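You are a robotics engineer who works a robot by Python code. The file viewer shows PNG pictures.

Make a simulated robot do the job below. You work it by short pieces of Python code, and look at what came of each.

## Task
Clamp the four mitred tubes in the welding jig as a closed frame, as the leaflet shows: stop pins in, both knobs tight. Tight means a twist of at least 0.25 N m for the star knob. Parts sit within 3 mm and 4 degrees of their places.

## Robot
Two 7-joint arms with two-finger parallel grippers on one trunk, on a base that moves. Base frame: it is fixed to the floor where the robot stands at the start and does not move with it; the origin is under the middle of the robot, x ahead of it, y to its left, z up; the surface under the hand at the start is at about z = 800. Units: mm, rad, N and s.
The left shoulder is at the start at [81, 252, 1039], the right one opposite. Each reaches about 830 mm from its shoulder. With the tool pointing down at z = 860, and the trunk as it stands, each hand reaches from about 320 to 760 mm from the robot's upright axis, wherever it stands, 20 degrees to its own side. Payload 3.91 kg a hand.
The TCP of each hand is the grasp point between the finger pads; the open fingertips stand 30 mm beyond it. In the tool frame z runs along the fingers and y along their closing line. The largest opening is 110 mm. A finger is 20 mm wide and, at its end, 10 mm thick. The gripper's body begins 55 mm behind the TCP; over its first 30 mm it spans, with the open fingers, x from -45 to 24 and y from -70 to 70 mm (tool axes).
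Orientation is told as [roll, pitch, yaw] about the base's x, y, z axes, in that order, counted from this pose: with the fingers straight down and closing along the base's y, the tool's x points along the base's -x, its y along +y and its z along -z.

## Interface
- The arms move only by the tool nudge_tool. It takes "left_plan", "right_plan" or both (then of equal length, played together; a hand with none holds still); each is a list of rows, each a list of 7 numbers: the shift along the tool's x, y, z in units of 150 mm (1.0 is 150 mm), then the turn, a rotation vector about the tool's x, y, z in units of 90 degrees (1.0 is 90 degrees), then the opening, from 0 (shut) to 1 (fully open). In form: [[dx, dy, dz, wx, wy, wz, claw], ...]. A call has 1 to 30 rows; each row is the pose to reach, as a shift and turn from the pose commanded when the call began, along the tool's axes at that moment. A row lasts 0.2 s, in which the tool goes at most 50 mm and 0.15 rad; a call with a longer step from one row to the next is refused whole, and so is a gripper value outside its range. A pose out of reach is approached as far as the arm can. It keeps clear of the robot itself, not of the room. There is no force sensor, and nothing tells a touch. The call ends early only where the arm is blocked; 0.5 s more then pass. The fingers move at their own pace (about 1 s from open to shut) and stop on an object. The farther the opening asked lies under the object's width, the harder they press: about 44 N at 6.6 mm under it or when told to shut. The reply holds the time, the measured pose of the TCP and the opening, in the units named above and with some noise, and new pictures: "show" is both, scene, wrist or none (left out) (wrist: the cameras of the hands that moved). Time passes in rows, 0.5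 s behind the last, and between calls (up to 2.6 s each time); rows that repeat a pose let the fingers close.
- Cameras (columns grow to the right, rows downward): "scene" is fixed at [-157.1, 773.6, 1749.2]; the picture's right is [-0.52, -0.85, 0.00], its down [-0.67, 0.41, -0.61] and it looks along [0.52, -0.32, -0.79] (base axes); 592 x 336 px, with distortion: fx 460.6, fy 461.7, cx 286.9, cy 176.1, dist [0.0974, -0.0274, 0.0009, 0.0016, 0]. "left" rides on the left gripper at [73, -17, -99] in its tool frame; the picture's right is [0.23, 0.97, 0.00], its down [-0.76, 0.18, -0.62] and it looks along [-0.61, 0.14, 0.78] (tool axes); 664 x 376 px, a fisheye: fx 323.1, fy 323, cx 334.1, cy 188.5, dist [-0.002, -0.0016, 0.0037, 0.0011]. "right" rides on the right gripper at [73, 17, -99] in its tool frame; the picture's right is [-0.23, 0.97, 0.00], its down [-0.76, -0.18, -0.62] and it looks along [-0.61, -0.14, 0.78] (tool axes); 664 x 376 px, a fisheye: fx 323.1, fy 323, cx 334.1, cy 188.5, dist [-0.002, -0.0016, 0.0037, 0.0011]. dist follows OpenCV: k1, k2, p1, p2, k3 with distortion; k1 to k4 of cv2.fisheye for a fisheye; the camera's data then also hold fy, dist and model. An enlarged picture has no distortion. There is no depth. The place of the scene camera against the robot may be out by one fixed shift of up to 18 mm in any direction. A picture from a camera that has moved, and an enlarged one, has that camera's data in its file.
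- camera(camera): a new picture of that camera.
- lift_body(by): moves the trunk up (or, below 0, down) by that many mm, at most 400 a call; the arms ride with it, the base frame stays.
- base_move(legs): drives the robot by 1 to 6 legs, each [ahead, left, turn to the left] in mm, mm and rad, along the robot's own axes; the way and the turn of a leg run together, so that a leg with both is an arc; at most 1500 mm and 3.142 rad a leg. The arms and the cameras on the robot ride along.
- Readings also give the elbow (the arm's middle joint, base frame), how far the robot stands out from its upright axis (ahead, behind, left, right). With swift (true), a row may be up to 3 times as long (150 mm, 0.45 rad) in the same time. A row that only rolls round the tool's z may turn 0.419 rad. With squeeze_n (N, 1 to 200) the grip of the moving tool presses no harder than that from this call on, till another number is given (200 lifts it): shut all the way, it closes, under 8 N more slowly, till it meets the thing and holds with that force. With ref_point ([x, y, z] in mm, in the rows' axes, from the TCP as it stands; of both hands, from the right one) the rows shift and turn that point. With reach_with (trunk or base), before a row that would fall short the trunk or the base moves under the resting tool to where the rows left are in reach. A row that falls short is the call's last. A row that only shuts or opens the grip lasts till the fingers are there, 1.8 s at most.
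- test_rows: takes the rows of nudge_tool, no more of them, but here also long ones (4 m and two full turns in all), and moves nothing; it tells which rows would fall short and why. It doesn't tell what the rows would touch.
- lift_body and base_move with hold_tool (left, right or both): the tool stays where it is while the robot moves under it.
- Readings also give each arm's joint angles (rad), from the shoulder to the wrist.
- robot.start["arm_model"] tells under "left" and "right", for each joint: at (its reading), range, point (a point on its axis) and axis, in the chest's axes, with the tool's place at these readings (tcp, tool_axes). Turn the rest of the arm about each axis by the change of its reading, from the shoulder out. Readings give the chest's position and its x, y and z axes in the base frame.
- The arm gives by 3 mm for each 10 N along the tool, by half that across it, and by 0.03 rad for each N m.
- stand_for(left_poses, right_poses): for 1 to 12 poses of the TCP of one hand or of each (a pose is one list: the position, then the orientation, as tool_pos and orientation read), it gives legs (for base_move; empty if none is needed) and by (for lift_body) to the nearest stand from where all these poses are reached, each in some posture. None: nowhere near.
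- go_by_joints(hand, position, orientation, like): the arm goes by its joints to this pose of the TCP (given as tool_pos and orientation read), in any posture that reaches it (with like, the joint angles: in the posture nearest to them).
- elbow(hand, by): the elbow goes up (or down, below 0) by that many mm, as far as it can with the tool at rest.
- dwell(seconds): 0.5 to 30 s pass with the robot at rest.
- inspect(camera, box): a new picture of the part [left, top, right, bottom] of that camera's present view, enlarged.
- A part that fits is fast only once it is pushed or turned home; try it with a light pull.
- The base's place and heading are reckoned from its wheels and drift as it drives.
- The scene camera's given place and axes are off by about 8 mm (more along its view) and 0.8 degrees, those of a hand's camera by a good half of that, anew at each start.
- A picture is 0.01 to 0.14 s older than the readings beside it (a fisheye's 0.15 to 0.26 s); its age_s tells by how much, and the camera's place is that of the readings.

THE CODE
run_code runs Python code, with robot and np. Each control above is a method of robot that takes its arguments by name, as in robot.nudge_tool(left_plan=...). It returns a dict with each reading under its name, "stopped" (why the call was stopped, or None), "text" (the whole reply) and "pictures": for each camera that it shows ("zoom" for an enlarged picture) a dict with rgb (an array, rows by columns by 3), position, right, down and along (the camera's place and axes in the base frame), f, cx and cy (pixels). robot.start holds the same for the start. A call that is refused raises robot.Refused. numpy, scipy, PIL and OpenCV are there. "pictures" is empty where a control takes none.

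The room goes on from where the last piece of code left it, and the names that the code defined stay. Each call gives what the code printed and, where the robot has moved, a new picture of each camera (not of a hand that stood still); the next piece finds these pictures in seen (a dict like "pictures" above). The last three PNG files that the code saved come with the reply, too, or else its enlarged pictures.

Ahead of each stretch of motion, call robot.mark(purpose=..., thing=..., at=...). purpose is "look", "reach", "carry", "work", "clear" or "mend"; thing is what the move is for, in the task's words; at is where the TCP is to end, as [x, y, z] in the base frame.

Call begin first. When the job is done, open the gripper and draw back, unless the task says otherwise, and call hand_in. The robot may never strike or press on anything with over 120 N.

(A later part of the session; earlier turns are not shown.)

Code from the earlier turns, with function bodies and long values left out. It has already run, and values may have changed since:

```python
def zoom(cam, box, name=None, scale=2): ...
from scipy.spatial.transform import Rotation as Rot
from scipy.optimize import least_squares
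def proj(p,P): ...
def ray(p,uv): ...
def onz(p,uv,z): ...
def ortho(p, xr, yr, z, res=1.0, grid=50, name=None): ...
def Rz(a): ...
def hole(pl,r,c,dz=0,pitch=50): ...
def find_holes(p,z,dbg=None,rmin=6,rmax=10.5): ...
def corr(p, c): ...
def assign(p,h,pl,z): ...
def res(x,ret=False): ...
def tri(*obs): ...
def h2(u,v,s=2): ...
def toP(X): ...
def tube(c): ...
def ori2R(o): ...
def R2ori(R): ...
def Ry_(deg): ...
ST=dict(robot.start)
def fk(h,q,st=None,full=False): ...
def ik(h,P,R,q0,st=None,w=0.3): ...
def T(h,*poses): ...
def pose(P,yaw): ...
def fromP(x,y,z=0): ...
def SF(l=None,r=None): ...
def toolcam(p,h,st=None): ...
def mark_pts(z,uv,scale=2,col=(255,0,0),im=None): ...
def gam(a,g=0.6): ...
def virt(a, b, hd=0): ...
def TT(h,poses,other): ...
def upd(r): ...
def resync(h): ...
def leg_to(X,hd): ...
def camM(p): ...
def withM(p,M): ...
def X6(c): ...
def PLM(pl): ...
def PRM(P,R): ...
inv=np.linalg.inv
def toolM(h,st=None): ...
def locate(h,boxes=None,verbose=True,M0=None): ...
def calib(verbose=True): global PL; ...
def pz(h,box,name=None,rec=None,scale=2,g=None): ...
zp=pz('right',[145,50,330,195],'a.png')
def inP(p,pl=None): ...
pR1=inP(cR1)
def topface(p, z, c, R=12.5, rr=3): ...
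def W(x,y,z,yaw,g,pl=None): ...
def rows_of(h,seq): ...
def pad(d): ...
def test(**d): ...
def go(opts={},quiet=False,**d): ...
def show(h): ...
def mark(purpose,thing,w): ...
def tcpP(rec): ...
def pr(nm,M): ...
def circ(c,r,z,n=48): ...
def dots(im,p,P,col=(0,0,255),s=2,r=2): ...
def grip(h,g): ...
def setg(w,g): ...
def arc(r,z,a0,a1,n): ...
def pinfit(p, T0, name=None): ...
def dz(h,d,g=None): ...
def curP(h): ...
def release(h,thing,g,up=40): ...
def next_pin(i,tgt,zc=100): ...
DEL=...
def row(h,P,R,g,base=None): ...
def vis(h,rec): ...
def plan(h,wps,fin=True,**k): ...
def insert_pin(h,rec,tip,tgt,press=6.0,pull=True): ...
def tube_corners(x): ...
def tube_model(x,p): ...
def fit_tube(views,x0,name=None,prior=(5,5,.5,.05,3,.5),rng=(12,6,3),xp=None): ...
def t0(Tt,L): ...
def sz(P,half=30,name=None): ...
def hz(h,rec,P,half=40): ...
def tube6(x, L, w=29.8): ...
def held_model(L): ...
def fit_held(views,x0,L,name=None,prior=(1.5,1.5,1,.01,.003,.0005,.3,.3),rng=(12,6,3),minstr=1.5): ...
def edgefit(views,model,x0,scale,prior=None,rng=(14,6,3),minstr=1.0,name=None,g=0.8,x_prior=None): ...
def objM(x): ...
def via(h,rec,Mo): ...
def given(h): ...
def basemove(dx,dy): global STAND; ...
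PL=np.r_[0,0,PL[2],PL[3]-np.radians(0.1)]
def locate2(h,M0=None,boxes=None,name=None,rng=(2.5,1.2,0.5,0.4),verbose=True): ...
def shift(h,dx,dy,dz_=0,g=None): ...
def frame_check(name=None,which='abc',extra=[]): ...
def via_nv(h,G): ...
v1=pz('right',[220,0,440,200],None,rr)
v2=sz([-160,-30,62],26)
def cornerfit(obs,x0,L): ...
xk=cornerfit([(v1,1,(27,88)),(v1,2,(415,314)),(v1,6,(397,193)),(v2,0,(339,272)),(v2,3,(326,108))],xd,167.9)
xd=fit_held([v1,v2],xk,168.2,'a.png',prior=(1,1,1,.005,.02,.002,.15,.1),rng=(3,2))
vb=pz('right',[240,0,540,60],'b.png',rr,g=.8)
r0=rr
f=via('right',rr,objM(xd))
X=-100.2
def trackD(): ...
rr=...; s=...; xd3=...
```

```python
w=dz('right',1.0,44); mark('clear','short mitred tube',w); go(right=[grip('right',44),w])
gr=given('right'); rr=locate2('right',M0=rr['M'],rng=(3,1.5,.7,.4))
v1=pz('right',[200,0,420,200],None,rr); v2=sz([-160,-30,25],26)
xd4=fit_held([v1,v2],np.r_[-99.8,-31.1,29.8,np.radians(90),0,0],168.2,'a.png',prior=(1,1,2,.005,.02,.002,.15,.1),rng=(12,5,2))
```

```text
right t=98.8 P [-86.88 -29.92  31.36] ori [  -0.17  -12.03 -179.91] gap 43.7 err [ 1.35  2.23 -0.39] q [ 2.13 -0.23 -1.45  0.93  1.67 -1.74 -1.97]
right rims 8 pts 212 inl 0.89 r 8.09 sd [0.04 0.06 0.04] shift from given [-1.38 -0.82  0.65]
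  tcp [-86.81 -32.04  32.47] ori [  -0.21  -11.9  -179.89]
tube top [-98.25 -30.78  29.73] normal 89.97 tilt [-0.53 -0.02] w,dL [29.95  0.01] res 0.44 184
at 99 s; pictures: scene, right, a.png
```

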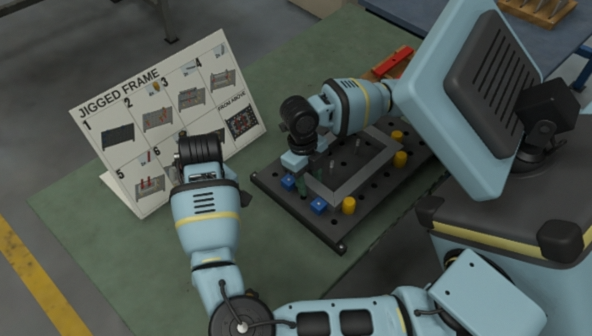

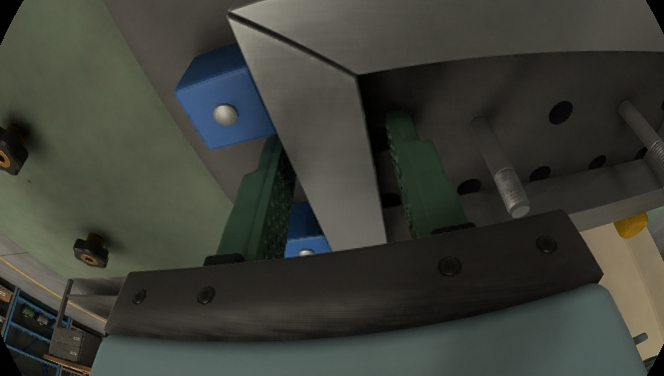

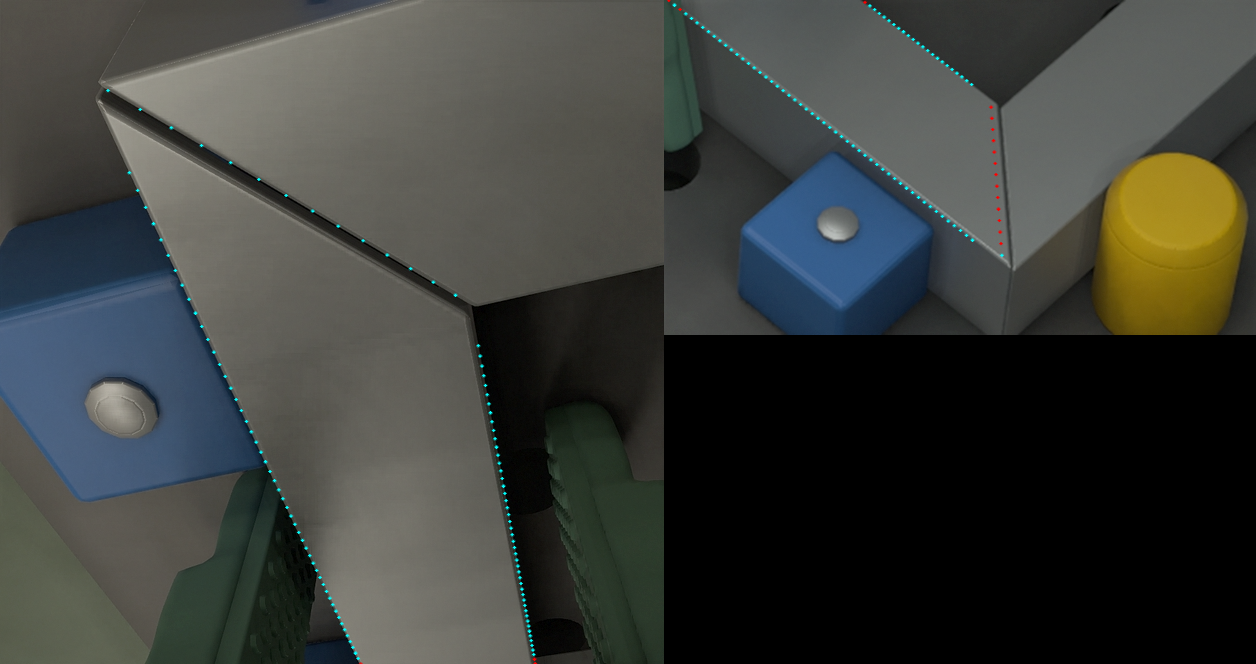

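```python
vis('right',rr)
c,yaw=curP('right')
STR=[np.array([-4.8,-579.8]),np.array([65,-579.8])]
w=W(*STR[0],75,90,50)
up=dz('right',45)
s=plan('right',[up,W(c[0],c[1]-15,125,178,46),W(*STR[0],125,90,50),w],blend=28,step=44,astep=.14)
print(len(s),test(right=s+[W(*STR[0],10,90,50)]))
mark('reach','red strap',w); go(right=s)
FR=frame_check('a.png','abcd')
gr=given('right'); pr('given',tcpP(gr))
vs=pz('right',[230,0,440,210],'b.png',gr,g=.8)
```

```text
19 every row is in reach
right t=103.0 P [  -8.25 -580.24   77.06] ori [-0.34  0.06 89.89] gap 49.8 err [-3.45 -0.44  2.06] q [ 2.19  0.96 -1.42  1.32  1.54 -1.74 -1.21]
a tube top [-170.32 -149.86   29.7 ] normal 180.08 tilt [0. 0.] w,dL [29.61  0.03] res 0.23 255
b tube top [ -30.11 -150.54   29.7 ] normal 0.03 tilt [-0. -0.] w,dL [29.66  0.03] res 0.25 282
c tube top [-100.73 -268.67   29.7 ] normal -89.86 tilt [-0. -0.] w,dL [29.8  -0.03] res 0.28 327
d tube top [-98.49 -30.41  29.7 ] normal 90.14 tilt [0. 0.] w,dL [29.71 -0.  ] res 0.24 282
given [  -7.39 -578.9    77.39] ori [-0.38 -0.09 89.95]
at 103 s; pictures: scene, right, a.png, b.png
```

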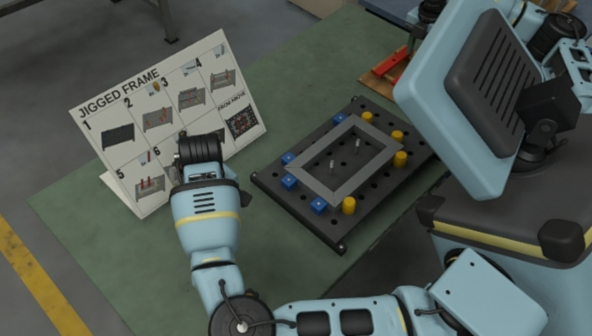

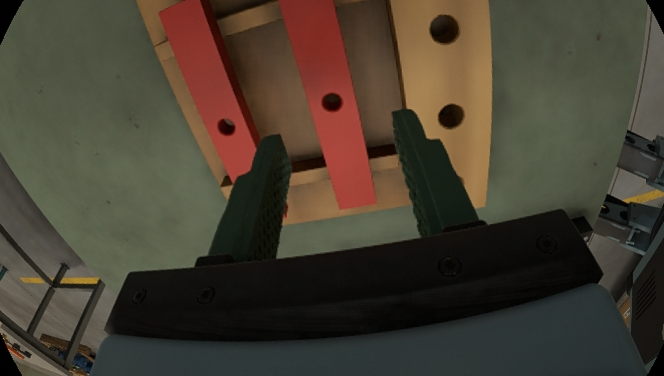

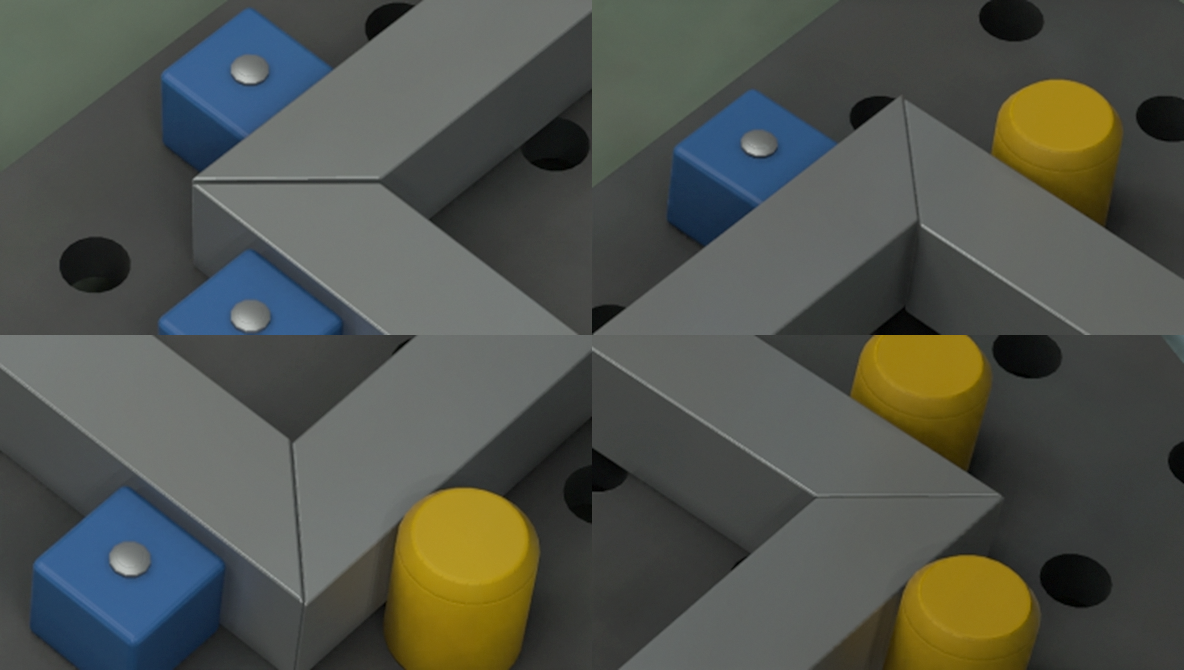

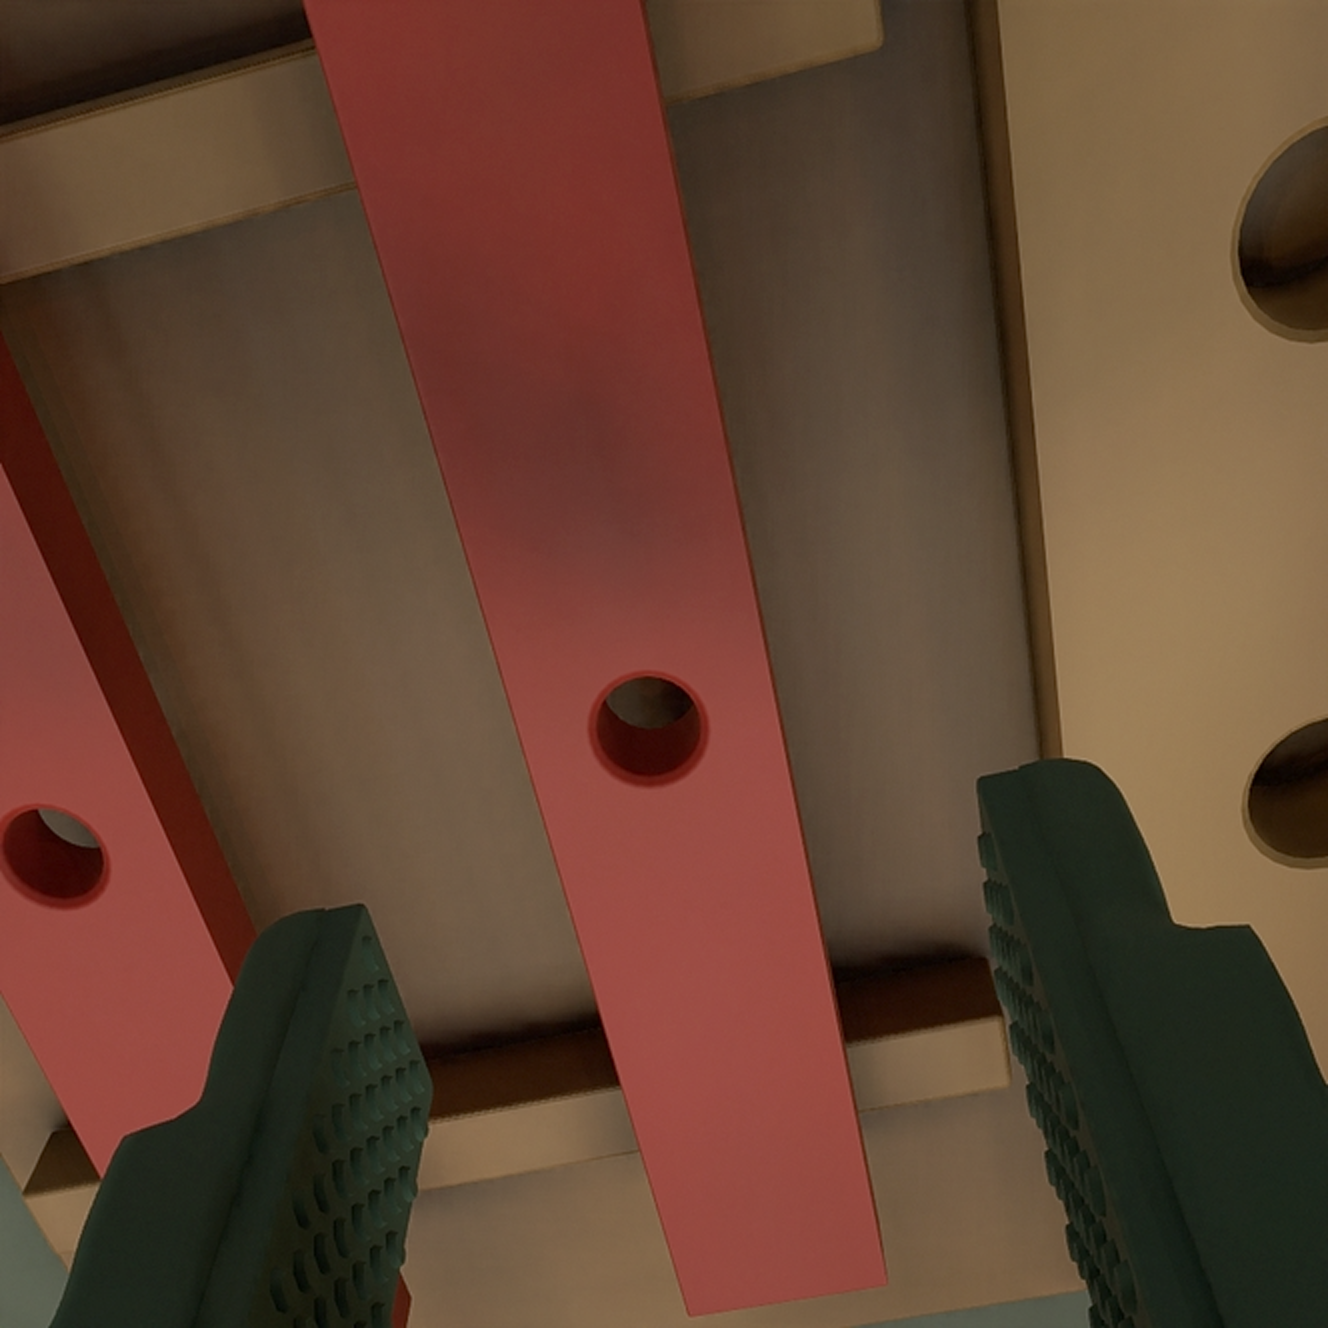

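```python
def strap_model(x,p):
    # x: hole centre on top face, direction of length, tilt about cross axis, roll, width, rim radius, length
    R=Rz(x[3])@Rot.from_rotvec([x[5],x[4],0]).as_matrix(); w,r,L=x[6],x[7],x[8]
    t=np.linspace(-L/2+3,L/2-3,70); s=np.linspace(-w/2+2,w/2-2,10)
    P=[np.c_[t,np.full(70,w/2),np.zeros(70)],np.c_[t,np.full(70,-w/2),np.zeros(70)],np.c_[np.full(10,L/2),s,np.zeros(10)],np.c_[np.full(10,-L/2),s,np.zeros(10)]]
    Tn=[np.tile([1,0,0],(140,1)),np.tile([0,1,0],(20,1))]
    a,b=arc(r,0,0,352,45); P.append(a); Tn.append(b)
    return np.vstack(P)@R.T+x[:3],np.vstack(Tn)@R.T
def fit_strap(V,x0,prior,name=None,rng=(14,6,3,2)):
    x,e,n=edgefit(V,strap_model,x0,[1,1,1,.01,.01,.01,1,1,1],prior=prior,name=name,rng=rng,minstr=1.2)
    print('strap',x[:3],'ang/tilt',np.degrees(x[3:6]),'w,r,L',x[6:],'res %.2f'%e,n); return x
xs=fit_strap([pR1,zp],[-4.8,-579.8,-2,np.pi/2,0,0,27.5,7,170],(2,2,2,.02,.0002,.0002,1,1,1),rng=(6,3,2))
SD=xs[6:].copy()
c=onz(vs,h2(648,728),-2)[0]; print(c)
vs2=pz('right',[170,0,470,60],None,gr)
xs1=fit_strap([vs,vs2],[*c,np.pi/2,0,0,*SD],(3,3,2,.02,.0002,.0002,.5,.5,.1),'a.png')
```

```text
strap [  -5.04 -579.86   -2.03] ang/tilt [90. -0. -0.] w,r,L [ 27.93   5.9  169.95] res 0.49 395
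[  -2.68 -577.73   -2.  ]
strap [  -2.58 -577.23   -1.99] ang/tilt [90.04  0.    0.  ] w,r,L [ 27.95   6.29 169.95] res 0.25 350
at 103 s; pictures: a.png
```

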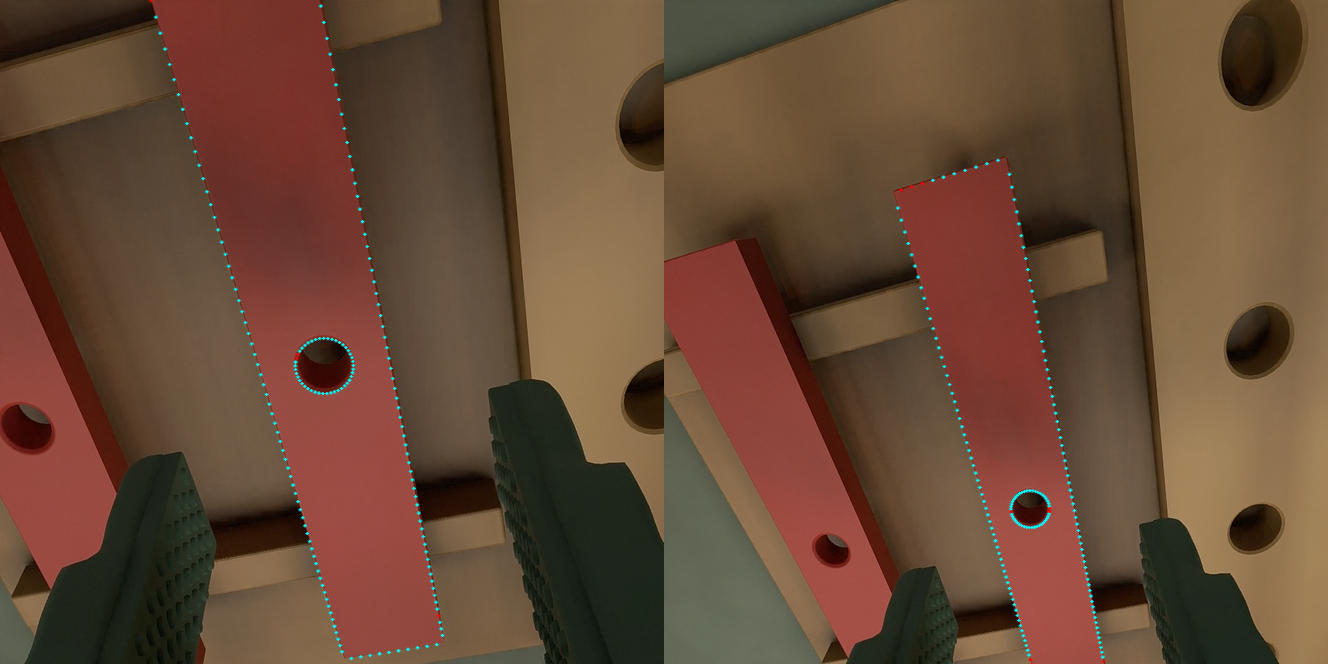

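```python
STR=[np.array([-5,-580.]),np.array([65,-580.])]
gr['M'][:3,3]+=np.r_[STR[0],-2]-xs1[:3]
PL[:3]+=Rz(PL[3])@[1.3,2.4,0]
vis('right',gr)
def fetch_strap(i,tgt):
    h='right'; w=W(*STR[i],10,90,48); mark('reach','red strap',w)
    go(right=plan(h,[w],step=28)+[setg(w,0)])
    if not 25<ST['right_finger_gap']<30: return None,None
    w=W(*tgt,81,0,0)
    s=plan(h,[W(*STR[i],120,90,0),W(*tgt,120,0,0),w],blend=28,step=42)
    print(len(s),test(right=s+[W(*tgt,54,0,0)]))
    mark('carry','red strap',w); go(right=s+[w])
    return look_strap()
def look_strap(M0=None):
    rec=locate2('right',M0=M0,rng=(4,2,1,.5,.4),name='b.png'); Tm=tcpP(rec)
    v=pz('right',[255,0,425,190],None,rec); vw=pz('right',[190,0,470,60],None,rec)
    c=Tm[:3,3]+[0,0,-12]; v2=sz(c+[-55,0,0],26)
    x=fit_strap([v,vw,v2],[*c,R2ori(Tm[:3,:3])[2],0,0,27.95,6.35,170],(2,1,1.5,.005,.005,.001,.05,.2,.05),'a.png',rng=(20,8,3,2))
    return rec,x
rr,xs=fetch_strap(0,(-100,-100))
```

```text
right t=105.5 P [  -3.46 -580.25    8.46] ori [ 0.23 -0.11 89.89] gap 28.1 err [ 1.54 -0.25 -1.54] q [ 2.09  0.95 -1.47  1.31  1.52 -1.61 -1.22]
19 every row is in reach
right t=109.6 P [-96.36 -99.7   77.16] ori [ 0.    0.23 -0.12] gap 28.2 err [ 3.64  0.3  -3.84] q [ 2.25  0.05 -1.5   1.42  1.66 -1.66  1.37]
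right rims 19 pts 559 inl 0.85 r 8.11 sd [0.02 0.03 0.02] shift from given [ 0.34  0.38 -0.23]
  tcp [-96.69 -98.25  78.13] ori [-0.05  0.24 -0.03]
strap [-97.84 -98.41  66.24] ang/tilt [-0.1   0.19 -0.01] w,r,L [ 28.     5.69 170.  ] res 0.28 332
at 110 s; pictures: scene, right, b.png, a.png
```

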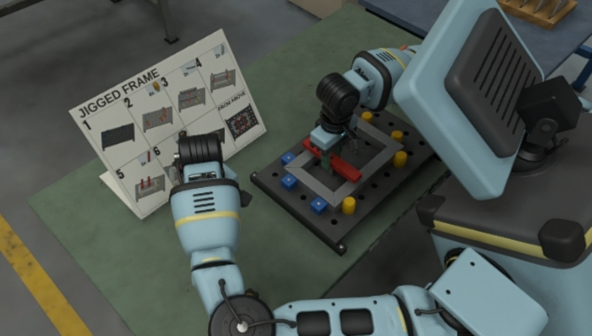

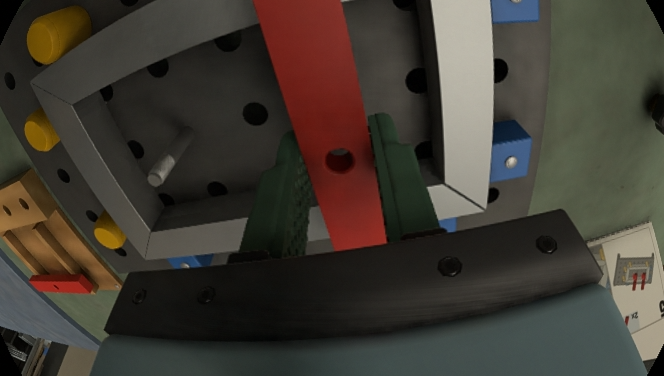

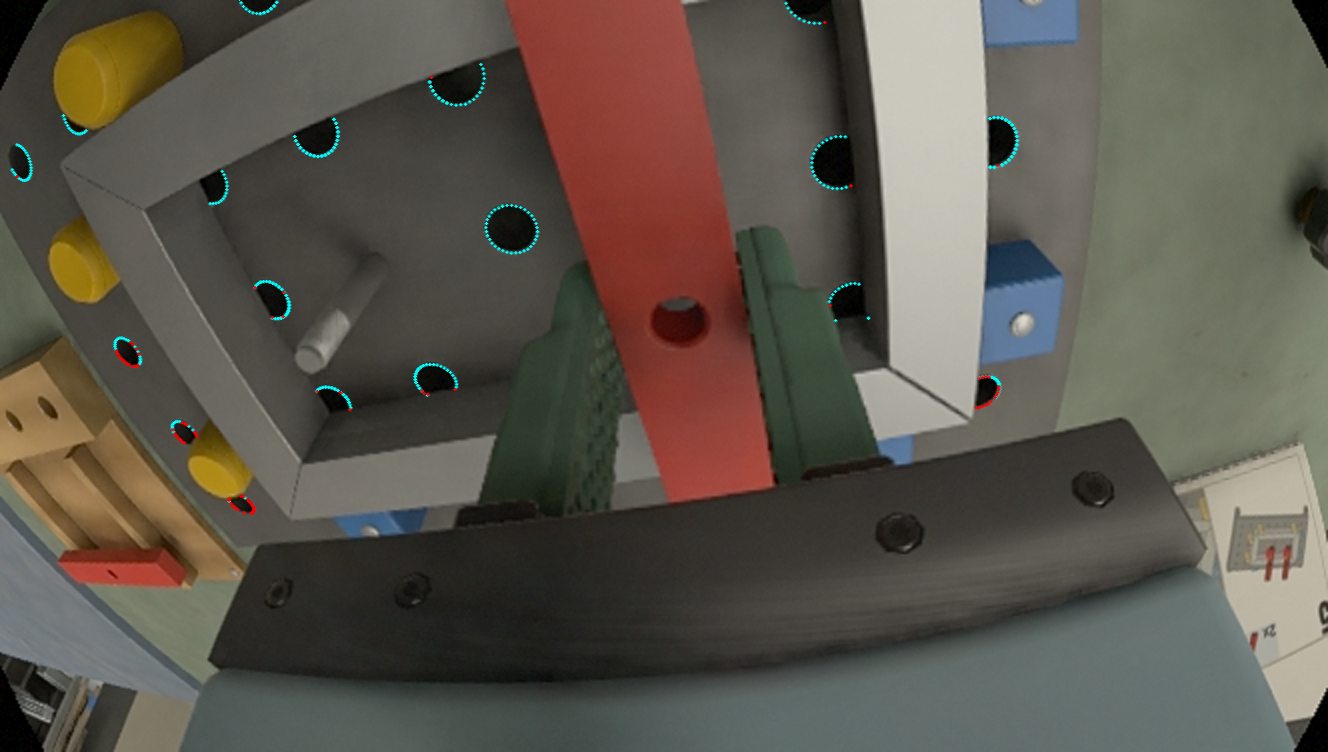

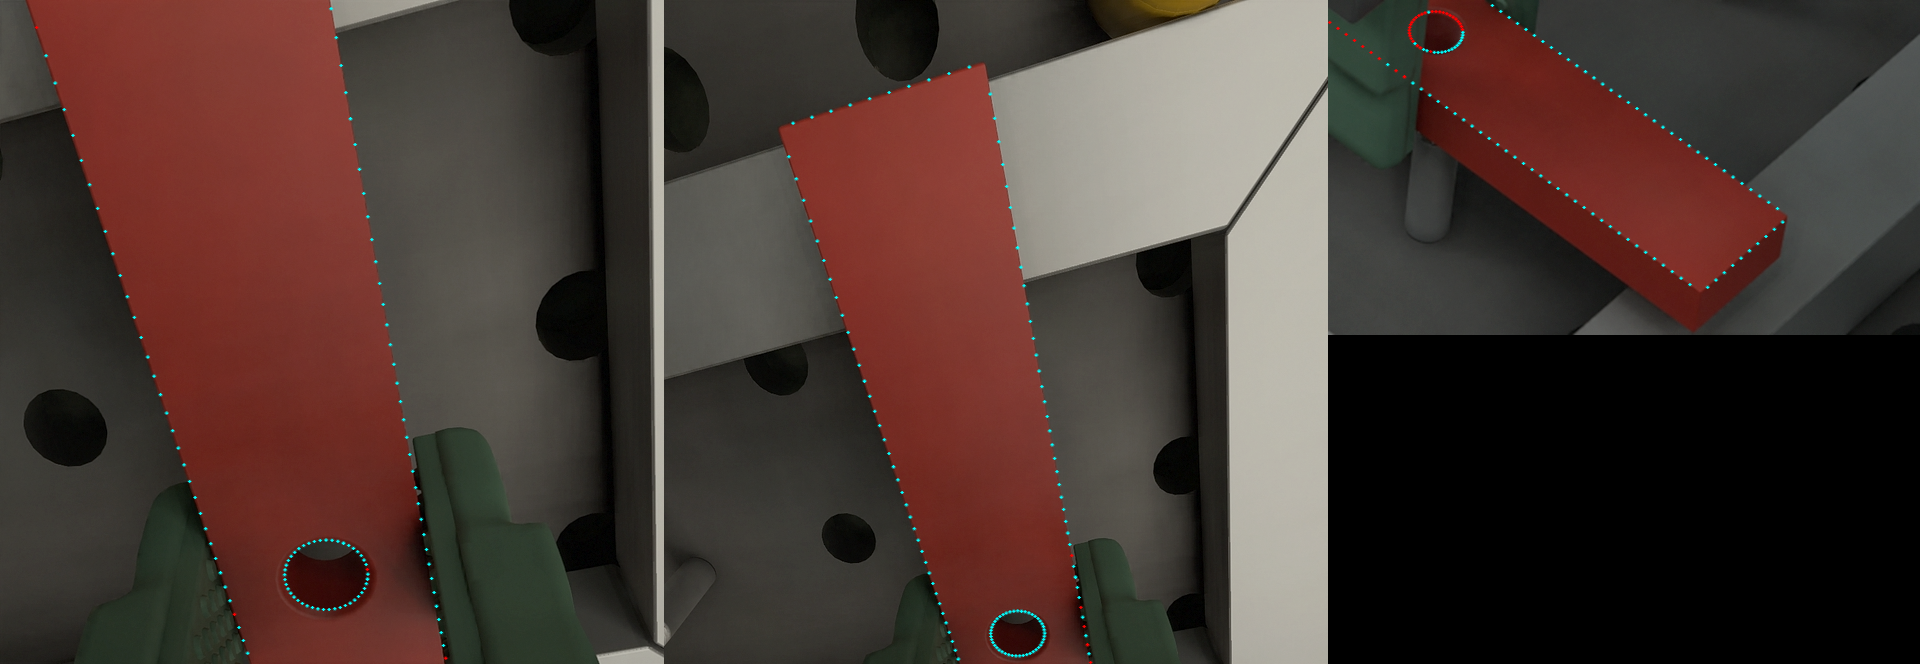

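```python
def strapM(x): return PRM(x[:3],Rz(x[3])@Rot.from_rotvec([x[5],x[4],0]).as_matrix())
def put_strap(rec,x,tgt):
    x=x.copy(); x[0]+=0.25 if x[7]<6 else 0
    f=via('right',rec,strapM(x)); d=np.array(tgt)-x[:2]; t=np.array(tgt)+0.35*np.sign(d)*np.minimum(1,abs(d))
    s=[f(*t,max(x[2],66.5),0),f(*t,65,0),f(*t,62,0),f(*t,59,0),f(*t,58.5,0)]
    mark('carry','red strap',f(*tgt,41.7,0)); go(right=s)
    M0=rec['M'].copy(); M0[:3,3]+=np.r_[d,58.5-x[2]]
    r2,x2=look_strap(M0)
    if x2[2]>61: print('CAUGHT'); return r2,x2
    s=[f(*tgt,52,0),f(*tgt,45,0),f(*tgt,41,0),f(*tgt,40.2,0),f(*tgt,40.2,0)]; go(right=s)
    M0=r2['M'].copy(); M0[2,3]+=41.7-x2[2]
    return look_strap(M0)
rr,xs=put_strap(rr,xs,(-100,-100))
```

```text
right t=110.9 P [ -98.89 -100.45   70.46] ori [ 0.    0.23 -0.  ] gap 28.2 err [ 0.59 -0.26  0.06] q [ 2.24  0.06 -1.51  1.44  1.66 -1.65  1.38]
right rims 19 pts 493 inl 0.85 r 8.11 sd [0.02 0.03 0.02] shift from given [-0.24  1.54  1.11]
  tcp [-98.93 -99.34  70.25] ori [-0.05  0.25  0.07]
strap [-100.03  -99.39   59.59] ang/tilt [0.02 0.19 0.  ] w,r,L [ 27.92   6.39 170.  ] res 0.28 308
right t=112.0 P [-98.66 -99.89  54.96] ori [ 0.11  0.11 -0.  ] gap 28.2 err [ 0.47 -0.05  2.86] q [ 2.22  0.06 -1.53  1.44  1.63 -1.62  1.38]
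right rims 17 pts 424 inl 0.89 r 8.12 sd [0.03 0.04 0.02] shift from given [ 0.26  2.56 -0.67]
  tcp [-98.29 -99.41  54.99] ori [0.13 0.04 0.06]
strap [-99.34 -99.49  44.04] ang/tilt [-0.04 -0.08 -0.  ] w,r,L [ 27.94   6.29 170.01] res 0.23 280
at 112 s; pictures: scene, right, b.png, a.png
```

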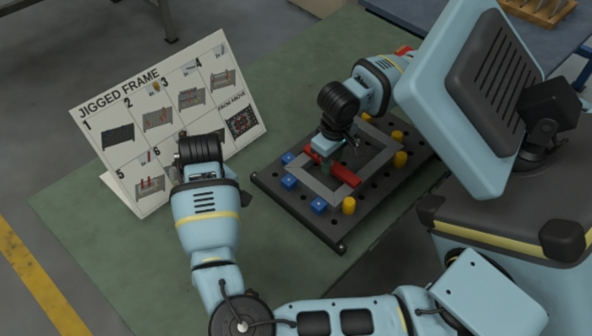

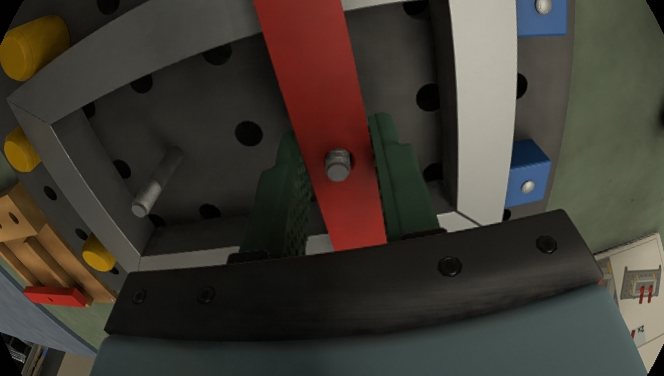

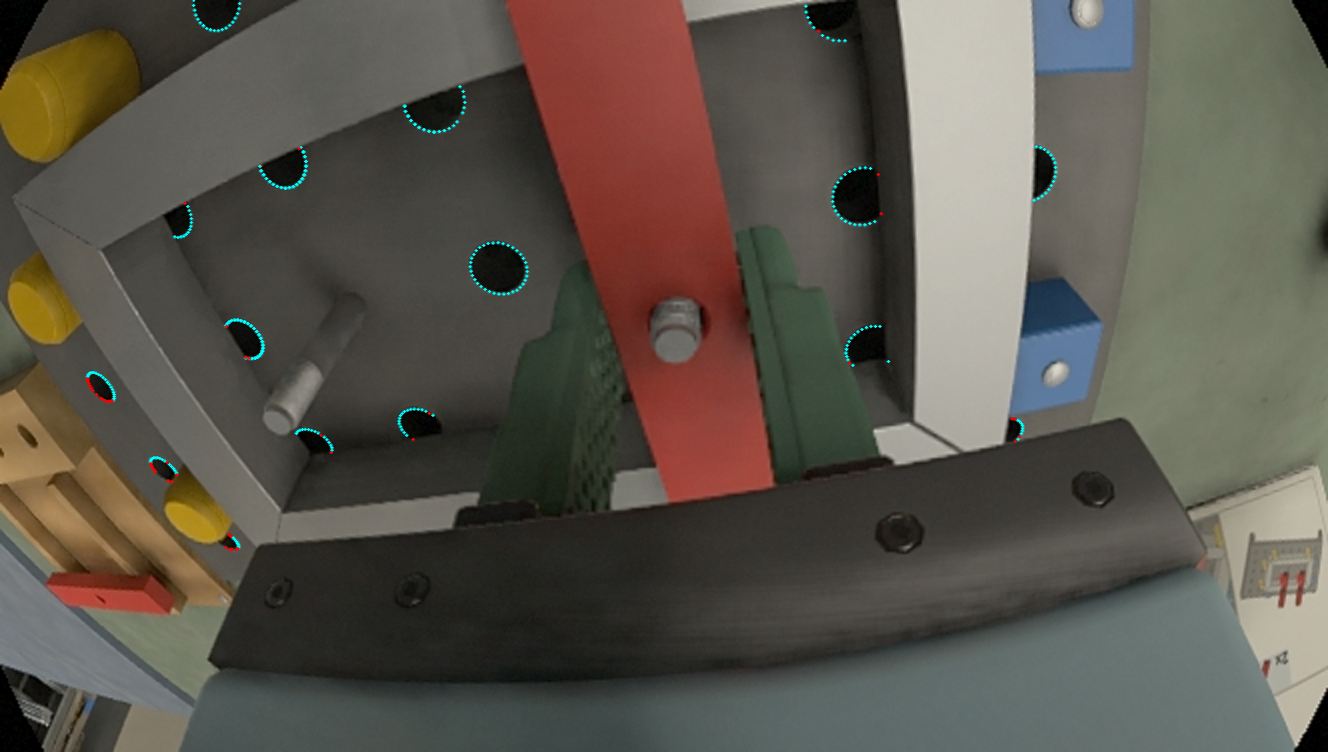

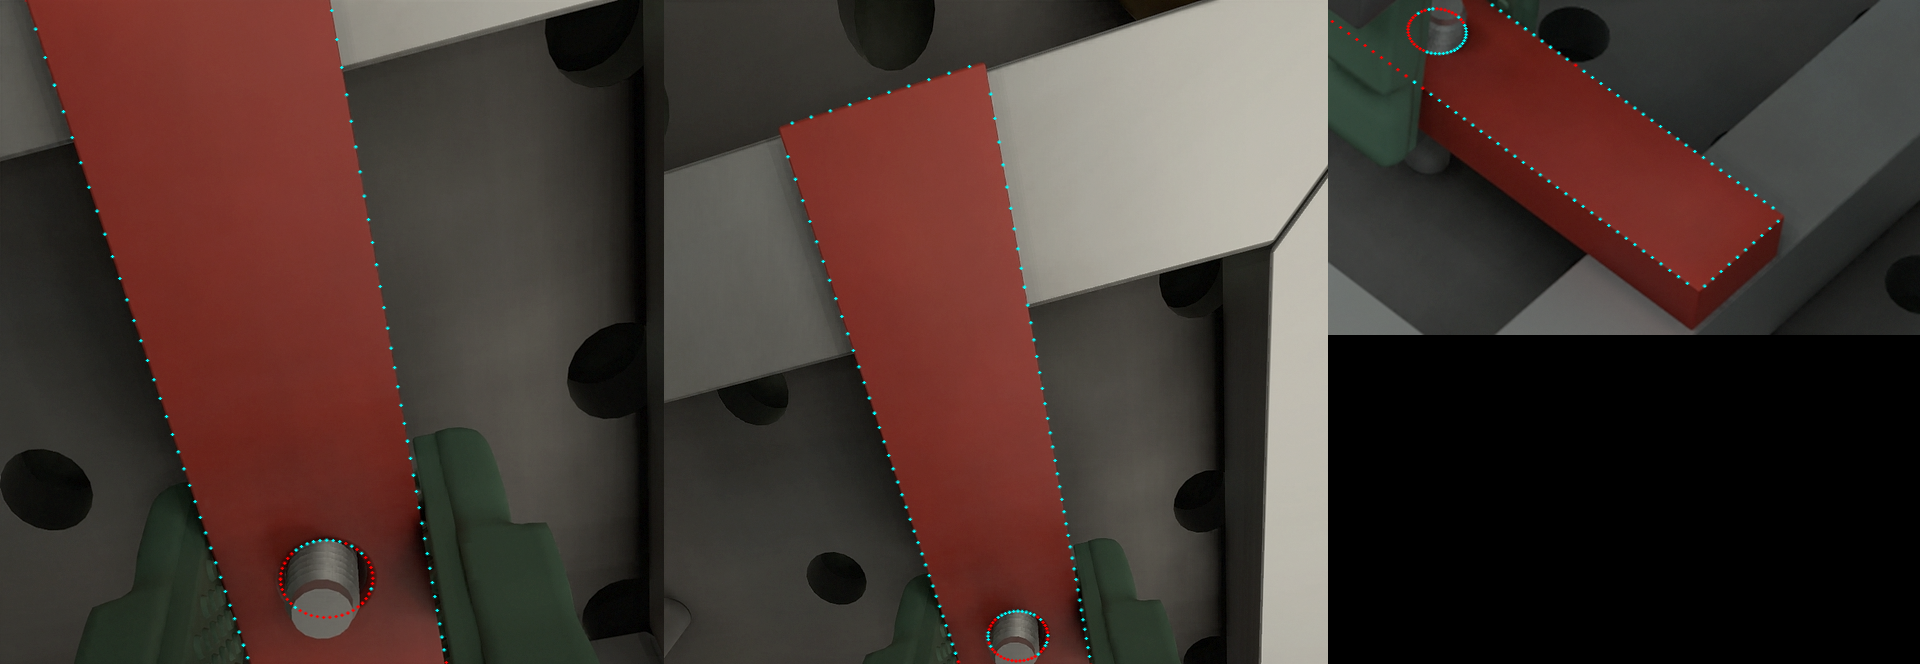

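```python
v2=sz(xs[:3]+[-55,0,0],26)
for zz in (30,31,32): print(zz,proj(v2,[xs[0]-85,xs[1]+14,zz]))
mark('clear','red strap',grip('right',46)); go(right=[dz('right',2,46)],quiet=True)
c,yaw=curP('right')
w=W(*STR[1],75,90,48)
s=plan('right',[W(c[0],c[1],125,0,46),W(*STR[1],125,90,48),w],blend=28,step=44,astep=.14)
print(len(s),test(right=s+[W(*STR[1],10,90,50)]))
mark('reach','red strap',w); go(right=s)
gr=given('right'); pr('given',tcpP(gr))
vs=pz('right',[230,0,440,210],None,gr); vs2=pz('right',[170,0,470,60],None,gr)
xs1=fit_strap([vs,vs2],[*STR[1],-2,np.pi/2,0,0,27.95,6.3,170],(3,3,2,.02,.0002,.0002,.1,.3,.1),'a.png',rng=(26,12,5,2))
```

```text
30 [[362.57 330.53]]
31 [[363.1  327.71]]
32 [[363.63 324.89]]
17 every row is in reach
right t=116.3 P [  62.81 -582.63   78.96] ori [-0.17 -0.11 90.07] gap 47.7 err [-2.19 -2.63  3.96] q [ 2.22  0.68 -1.44  0.82  1.49 -1.72 -1.44]
given [  63.13 -582.09   78.39] ori [-0.22 -0.13 90.07]
strap [  66.78 -580.1    -2.45] ang/tilt [89.99  0.    0.  ] w,r,L [ 27.95   6.29 170.  ] res 0.28 353
at 116 s; pictures: scene, right, a.png
```

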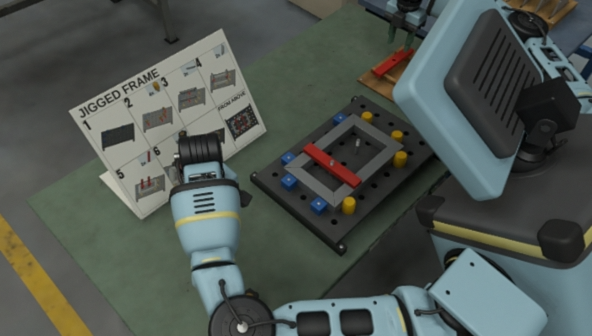

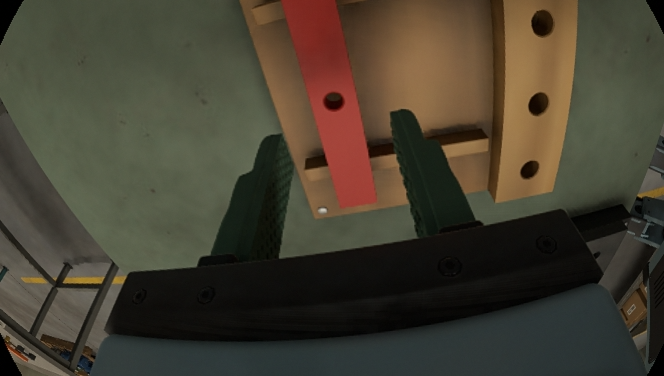

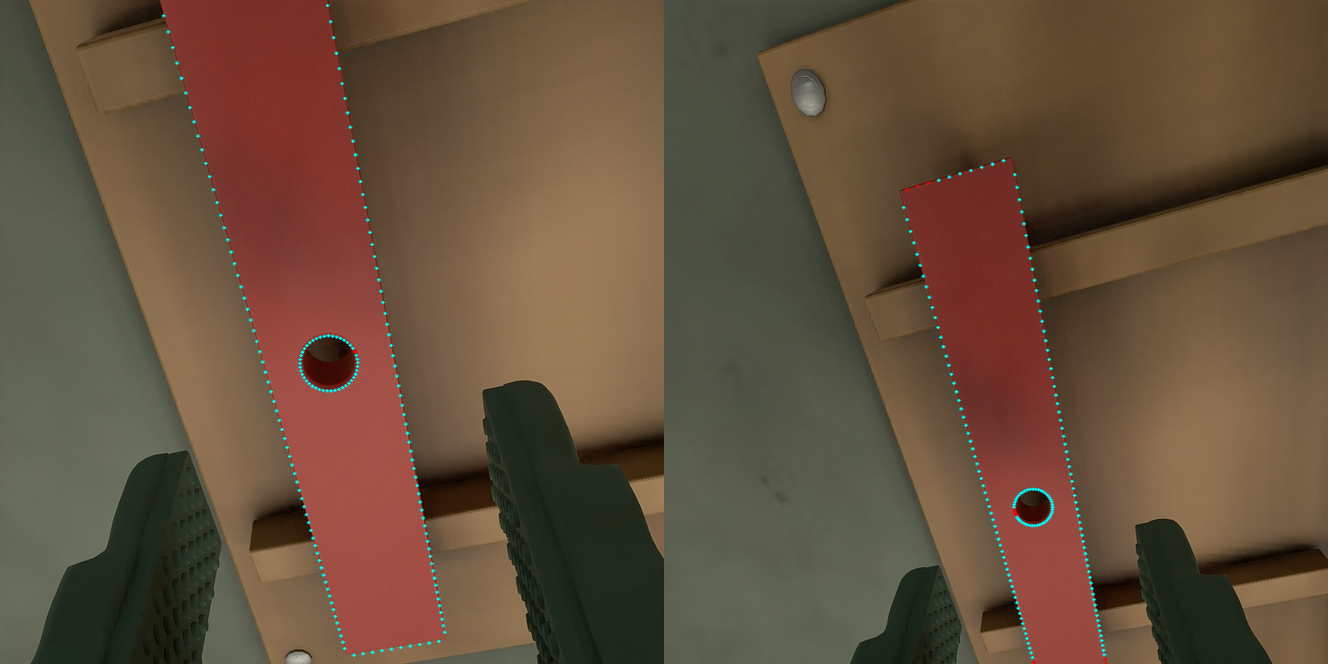

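```python
print(np.degrees(Rot.from_matrix(DEL['right']).as_rotvec()))
gr['M'][:3,3]+=np.r_[STR[1],-2]-xs1[:3]
vis('right',gr)
DEL['right']=Rot.from_rotvec(Rz(PL[3])@[-0.005,0,-0.005]).as_matrix()@DEL['right']
print(np.degrees(Rot.from_matrix(DEL['right']).as_rotvec()))
def fetch_strap(i,tgt):
    h='right'; w=W(*STR[i],10,90,48); mark('reach','red strap',w)
    go(right=plan(h,[w],step=28)+[setg(w,0)])
    if not 25<ST['right_finger_gap']<30: return None,None
    w=W(*tgt,84,0,0)
    s=plan(h,[W(*STR[i],122,90,0),W(*tgt,122,0,0),w],blend=28,step=42)
    print(len(s),test(right=s+[W(*tgt,54,0,0)]))
    mark('carry','red strap',w); go(right=s+[w])
    return look_strap()
rr,xs=fetch_strap(1,(-100,-200))
```

```text
[0.3  0.35 0.4 ]
[-0.15  0.47  0.04]
right t=118.4 P [  66.46 -579.27    8.86] ori [ 0.17  0.06 90.01] gap 27.7 err [ 1.46  0.73 -1.14] q [ 2.12  0.68 -1.48  0.82  1.5  -1.6  -1.44]
19 every row is in reach
right t=122.5 P [ -99.04 -200.59   82.46] ori [-0.06  0.34 -0.06] gap 27.8 err [ 0.96 -0.59 -1.54] q [ 2.26  0.34 -1.49  1.67  1.68 -1.68  1.33]
right rims 16 pts 488 inl 0.83 r 8.11 sd [0.05 0.04 0.03] shift from given [-0.24 -0.02  0.24]
  tcp [ -97.92 -199.73   83.23] ori [-0.11  0.31 -0.04]
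strap [ -97.18 -199.88   71.35] ang/tilt [ 0.01  0.02 -0.01] w,r,L [ 28.01   6.41 170.  ] res 0.35 292
at 123 s; pictures: scene, right, b.png, a.png
```

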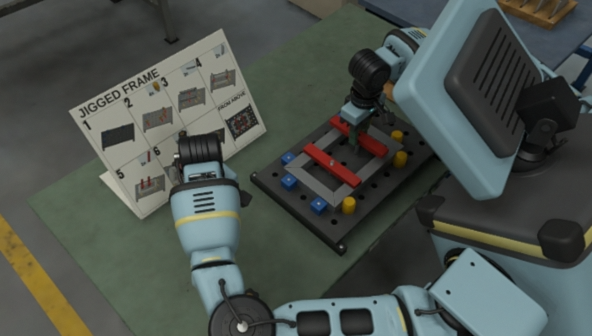

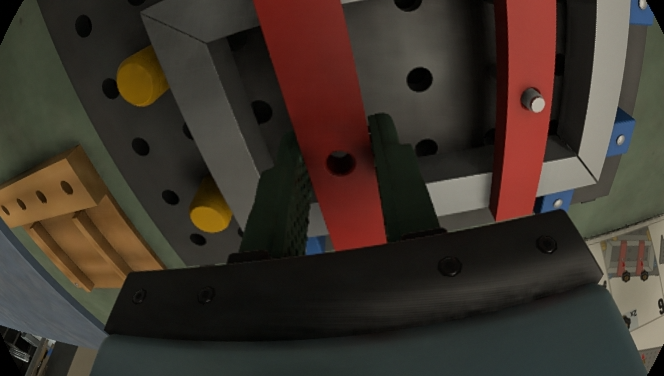

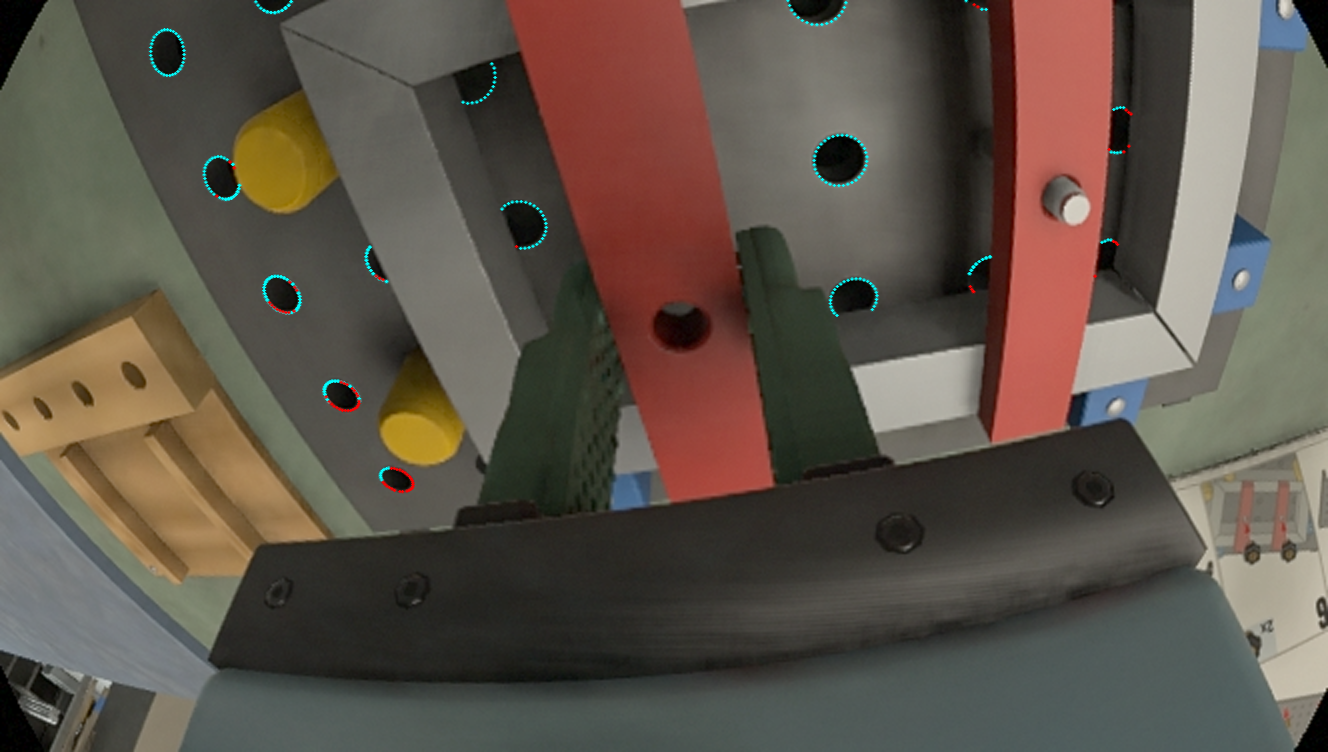

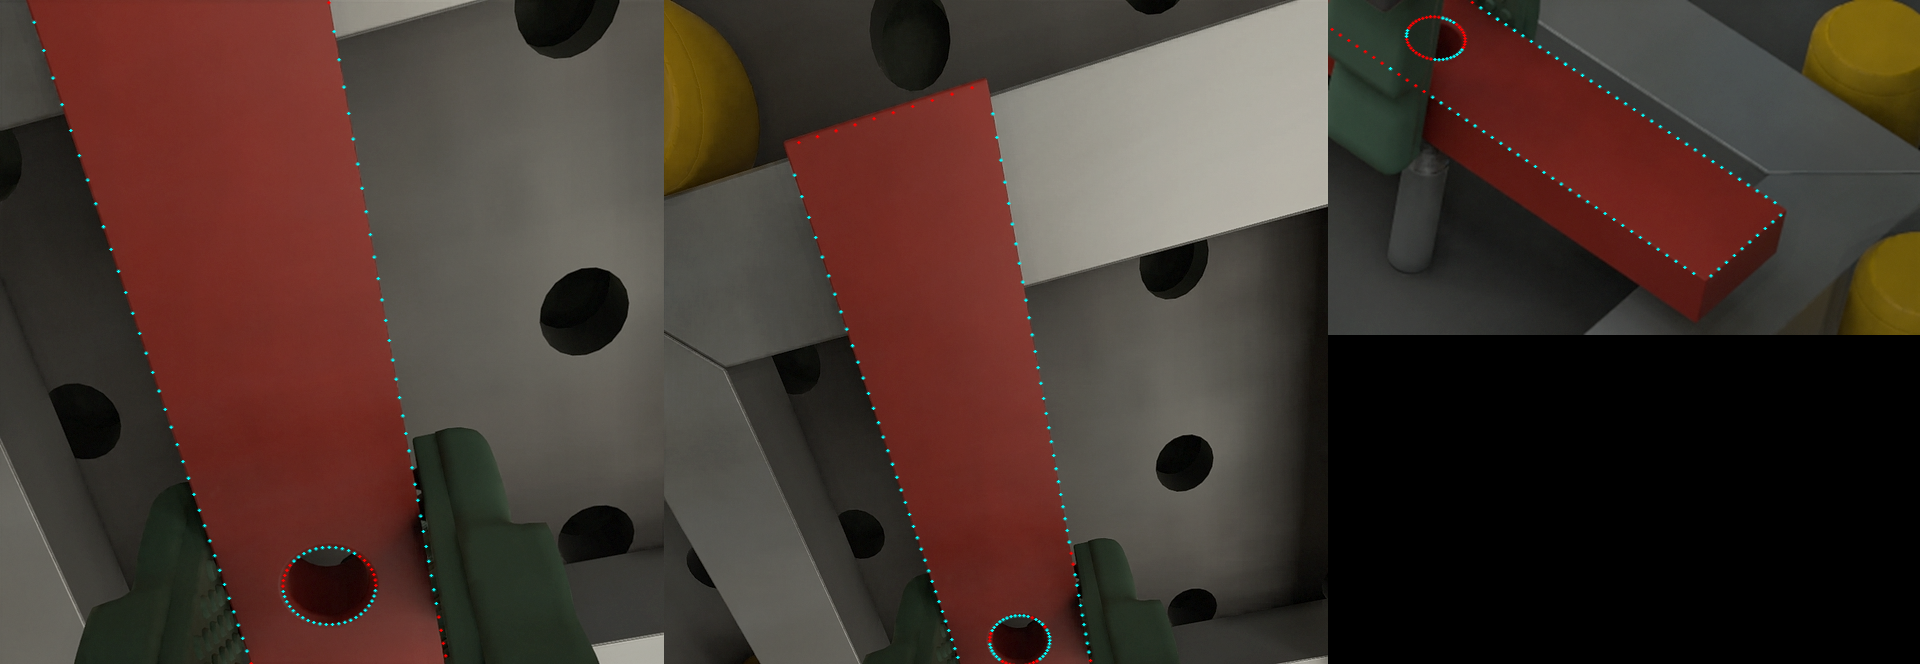

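```python
def put_strap(rec,x,tgt):
    f=via('right',rec,strapM(x)); d=np.array(tgt)-x[:2]; t=np.array(tgt)+0.35*np.sign(d)*np.minimum(1,abs(d))
    s=[f(*t,69,0),f(*t,67,0),f(*t,64,0),f(*t,61,0),f(*t,60.5,0)]
    mark('carry','red strap',f(*tgt,44,0)); go(right=s)
    M0=rec['M'].copy(); M0[:3,3]+=np.r_[d,60.5-x[2]]
    r2,x2=look_strap(M0)
    if x2[2]>63: print('CAUGHT'); return r2,x2
    s=[f(*t,53,0),f(*t,46,0),f(*t,43,0),f(*t,42.5,0)]; go(right=s)
    M0=r2['M'].copy(); M0[2,3]+=44-x2[2]
    return look_strap(M0)
xs[0]=-97.4
rr,xs=put_strap(rr,xs,(-100,-200))
gl=given('left'); pr('left',tcpP(gl))
vk=pz('left',[290,45,378,133],'b.png',gl,g=.7)
```

```text
right t=123.8 P [-100.46 -199.65   71.46] ori [-0.06  0.23 -0.06] gap 27.8 err [ 0.41  0.25 -0.91] q [ 2.24  0.35 -1.5   1.7   1.66 -1.66  1.35]
right rims 15 pts 438 inl 0.84 r 8.11 sd [0.05 0.04 0.02] shift from given [ 1.16  1.37 -0.7 ]
  tcp [-100.76 -199.23   72.42] ori [-0.16  0.22  0.05]
strap [ -99.95 -199.4    60.44] ang/tilt [ 0.07  0.06 -0.01] w,r,L [ 28.01   6.45 170.  ] res 0.42 290
right t=124.7 P [-100.03 -199.54   59.56] ori [-0.11  0.06 -0.06] gap 27.8 err [0.85 0.35 5.19] q [ 2.21  0.35 -1.51  1.7   1.64 -1.65  1.35]
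right rims 14 pts 400 inl 0.88 r 8.11 sd [0.05 0.03 0.02] shift from given [-0.13  0.29  0.6 ]
  tcp [-101.03 -199.25   59.57] ori [-0.12  0.18  0.04]
strap [-100.74 -199.39   48.11] ang/tilt [ 0.04 -0.   -0.01] w,r,L [ 27.96   6.09 170.  ] res 0.26 275
left [-51.03 220.07 117.14] ori [-0.09 -0.4   0.14]
at 125 s; pictures: scene, right, a.png, b.png
```

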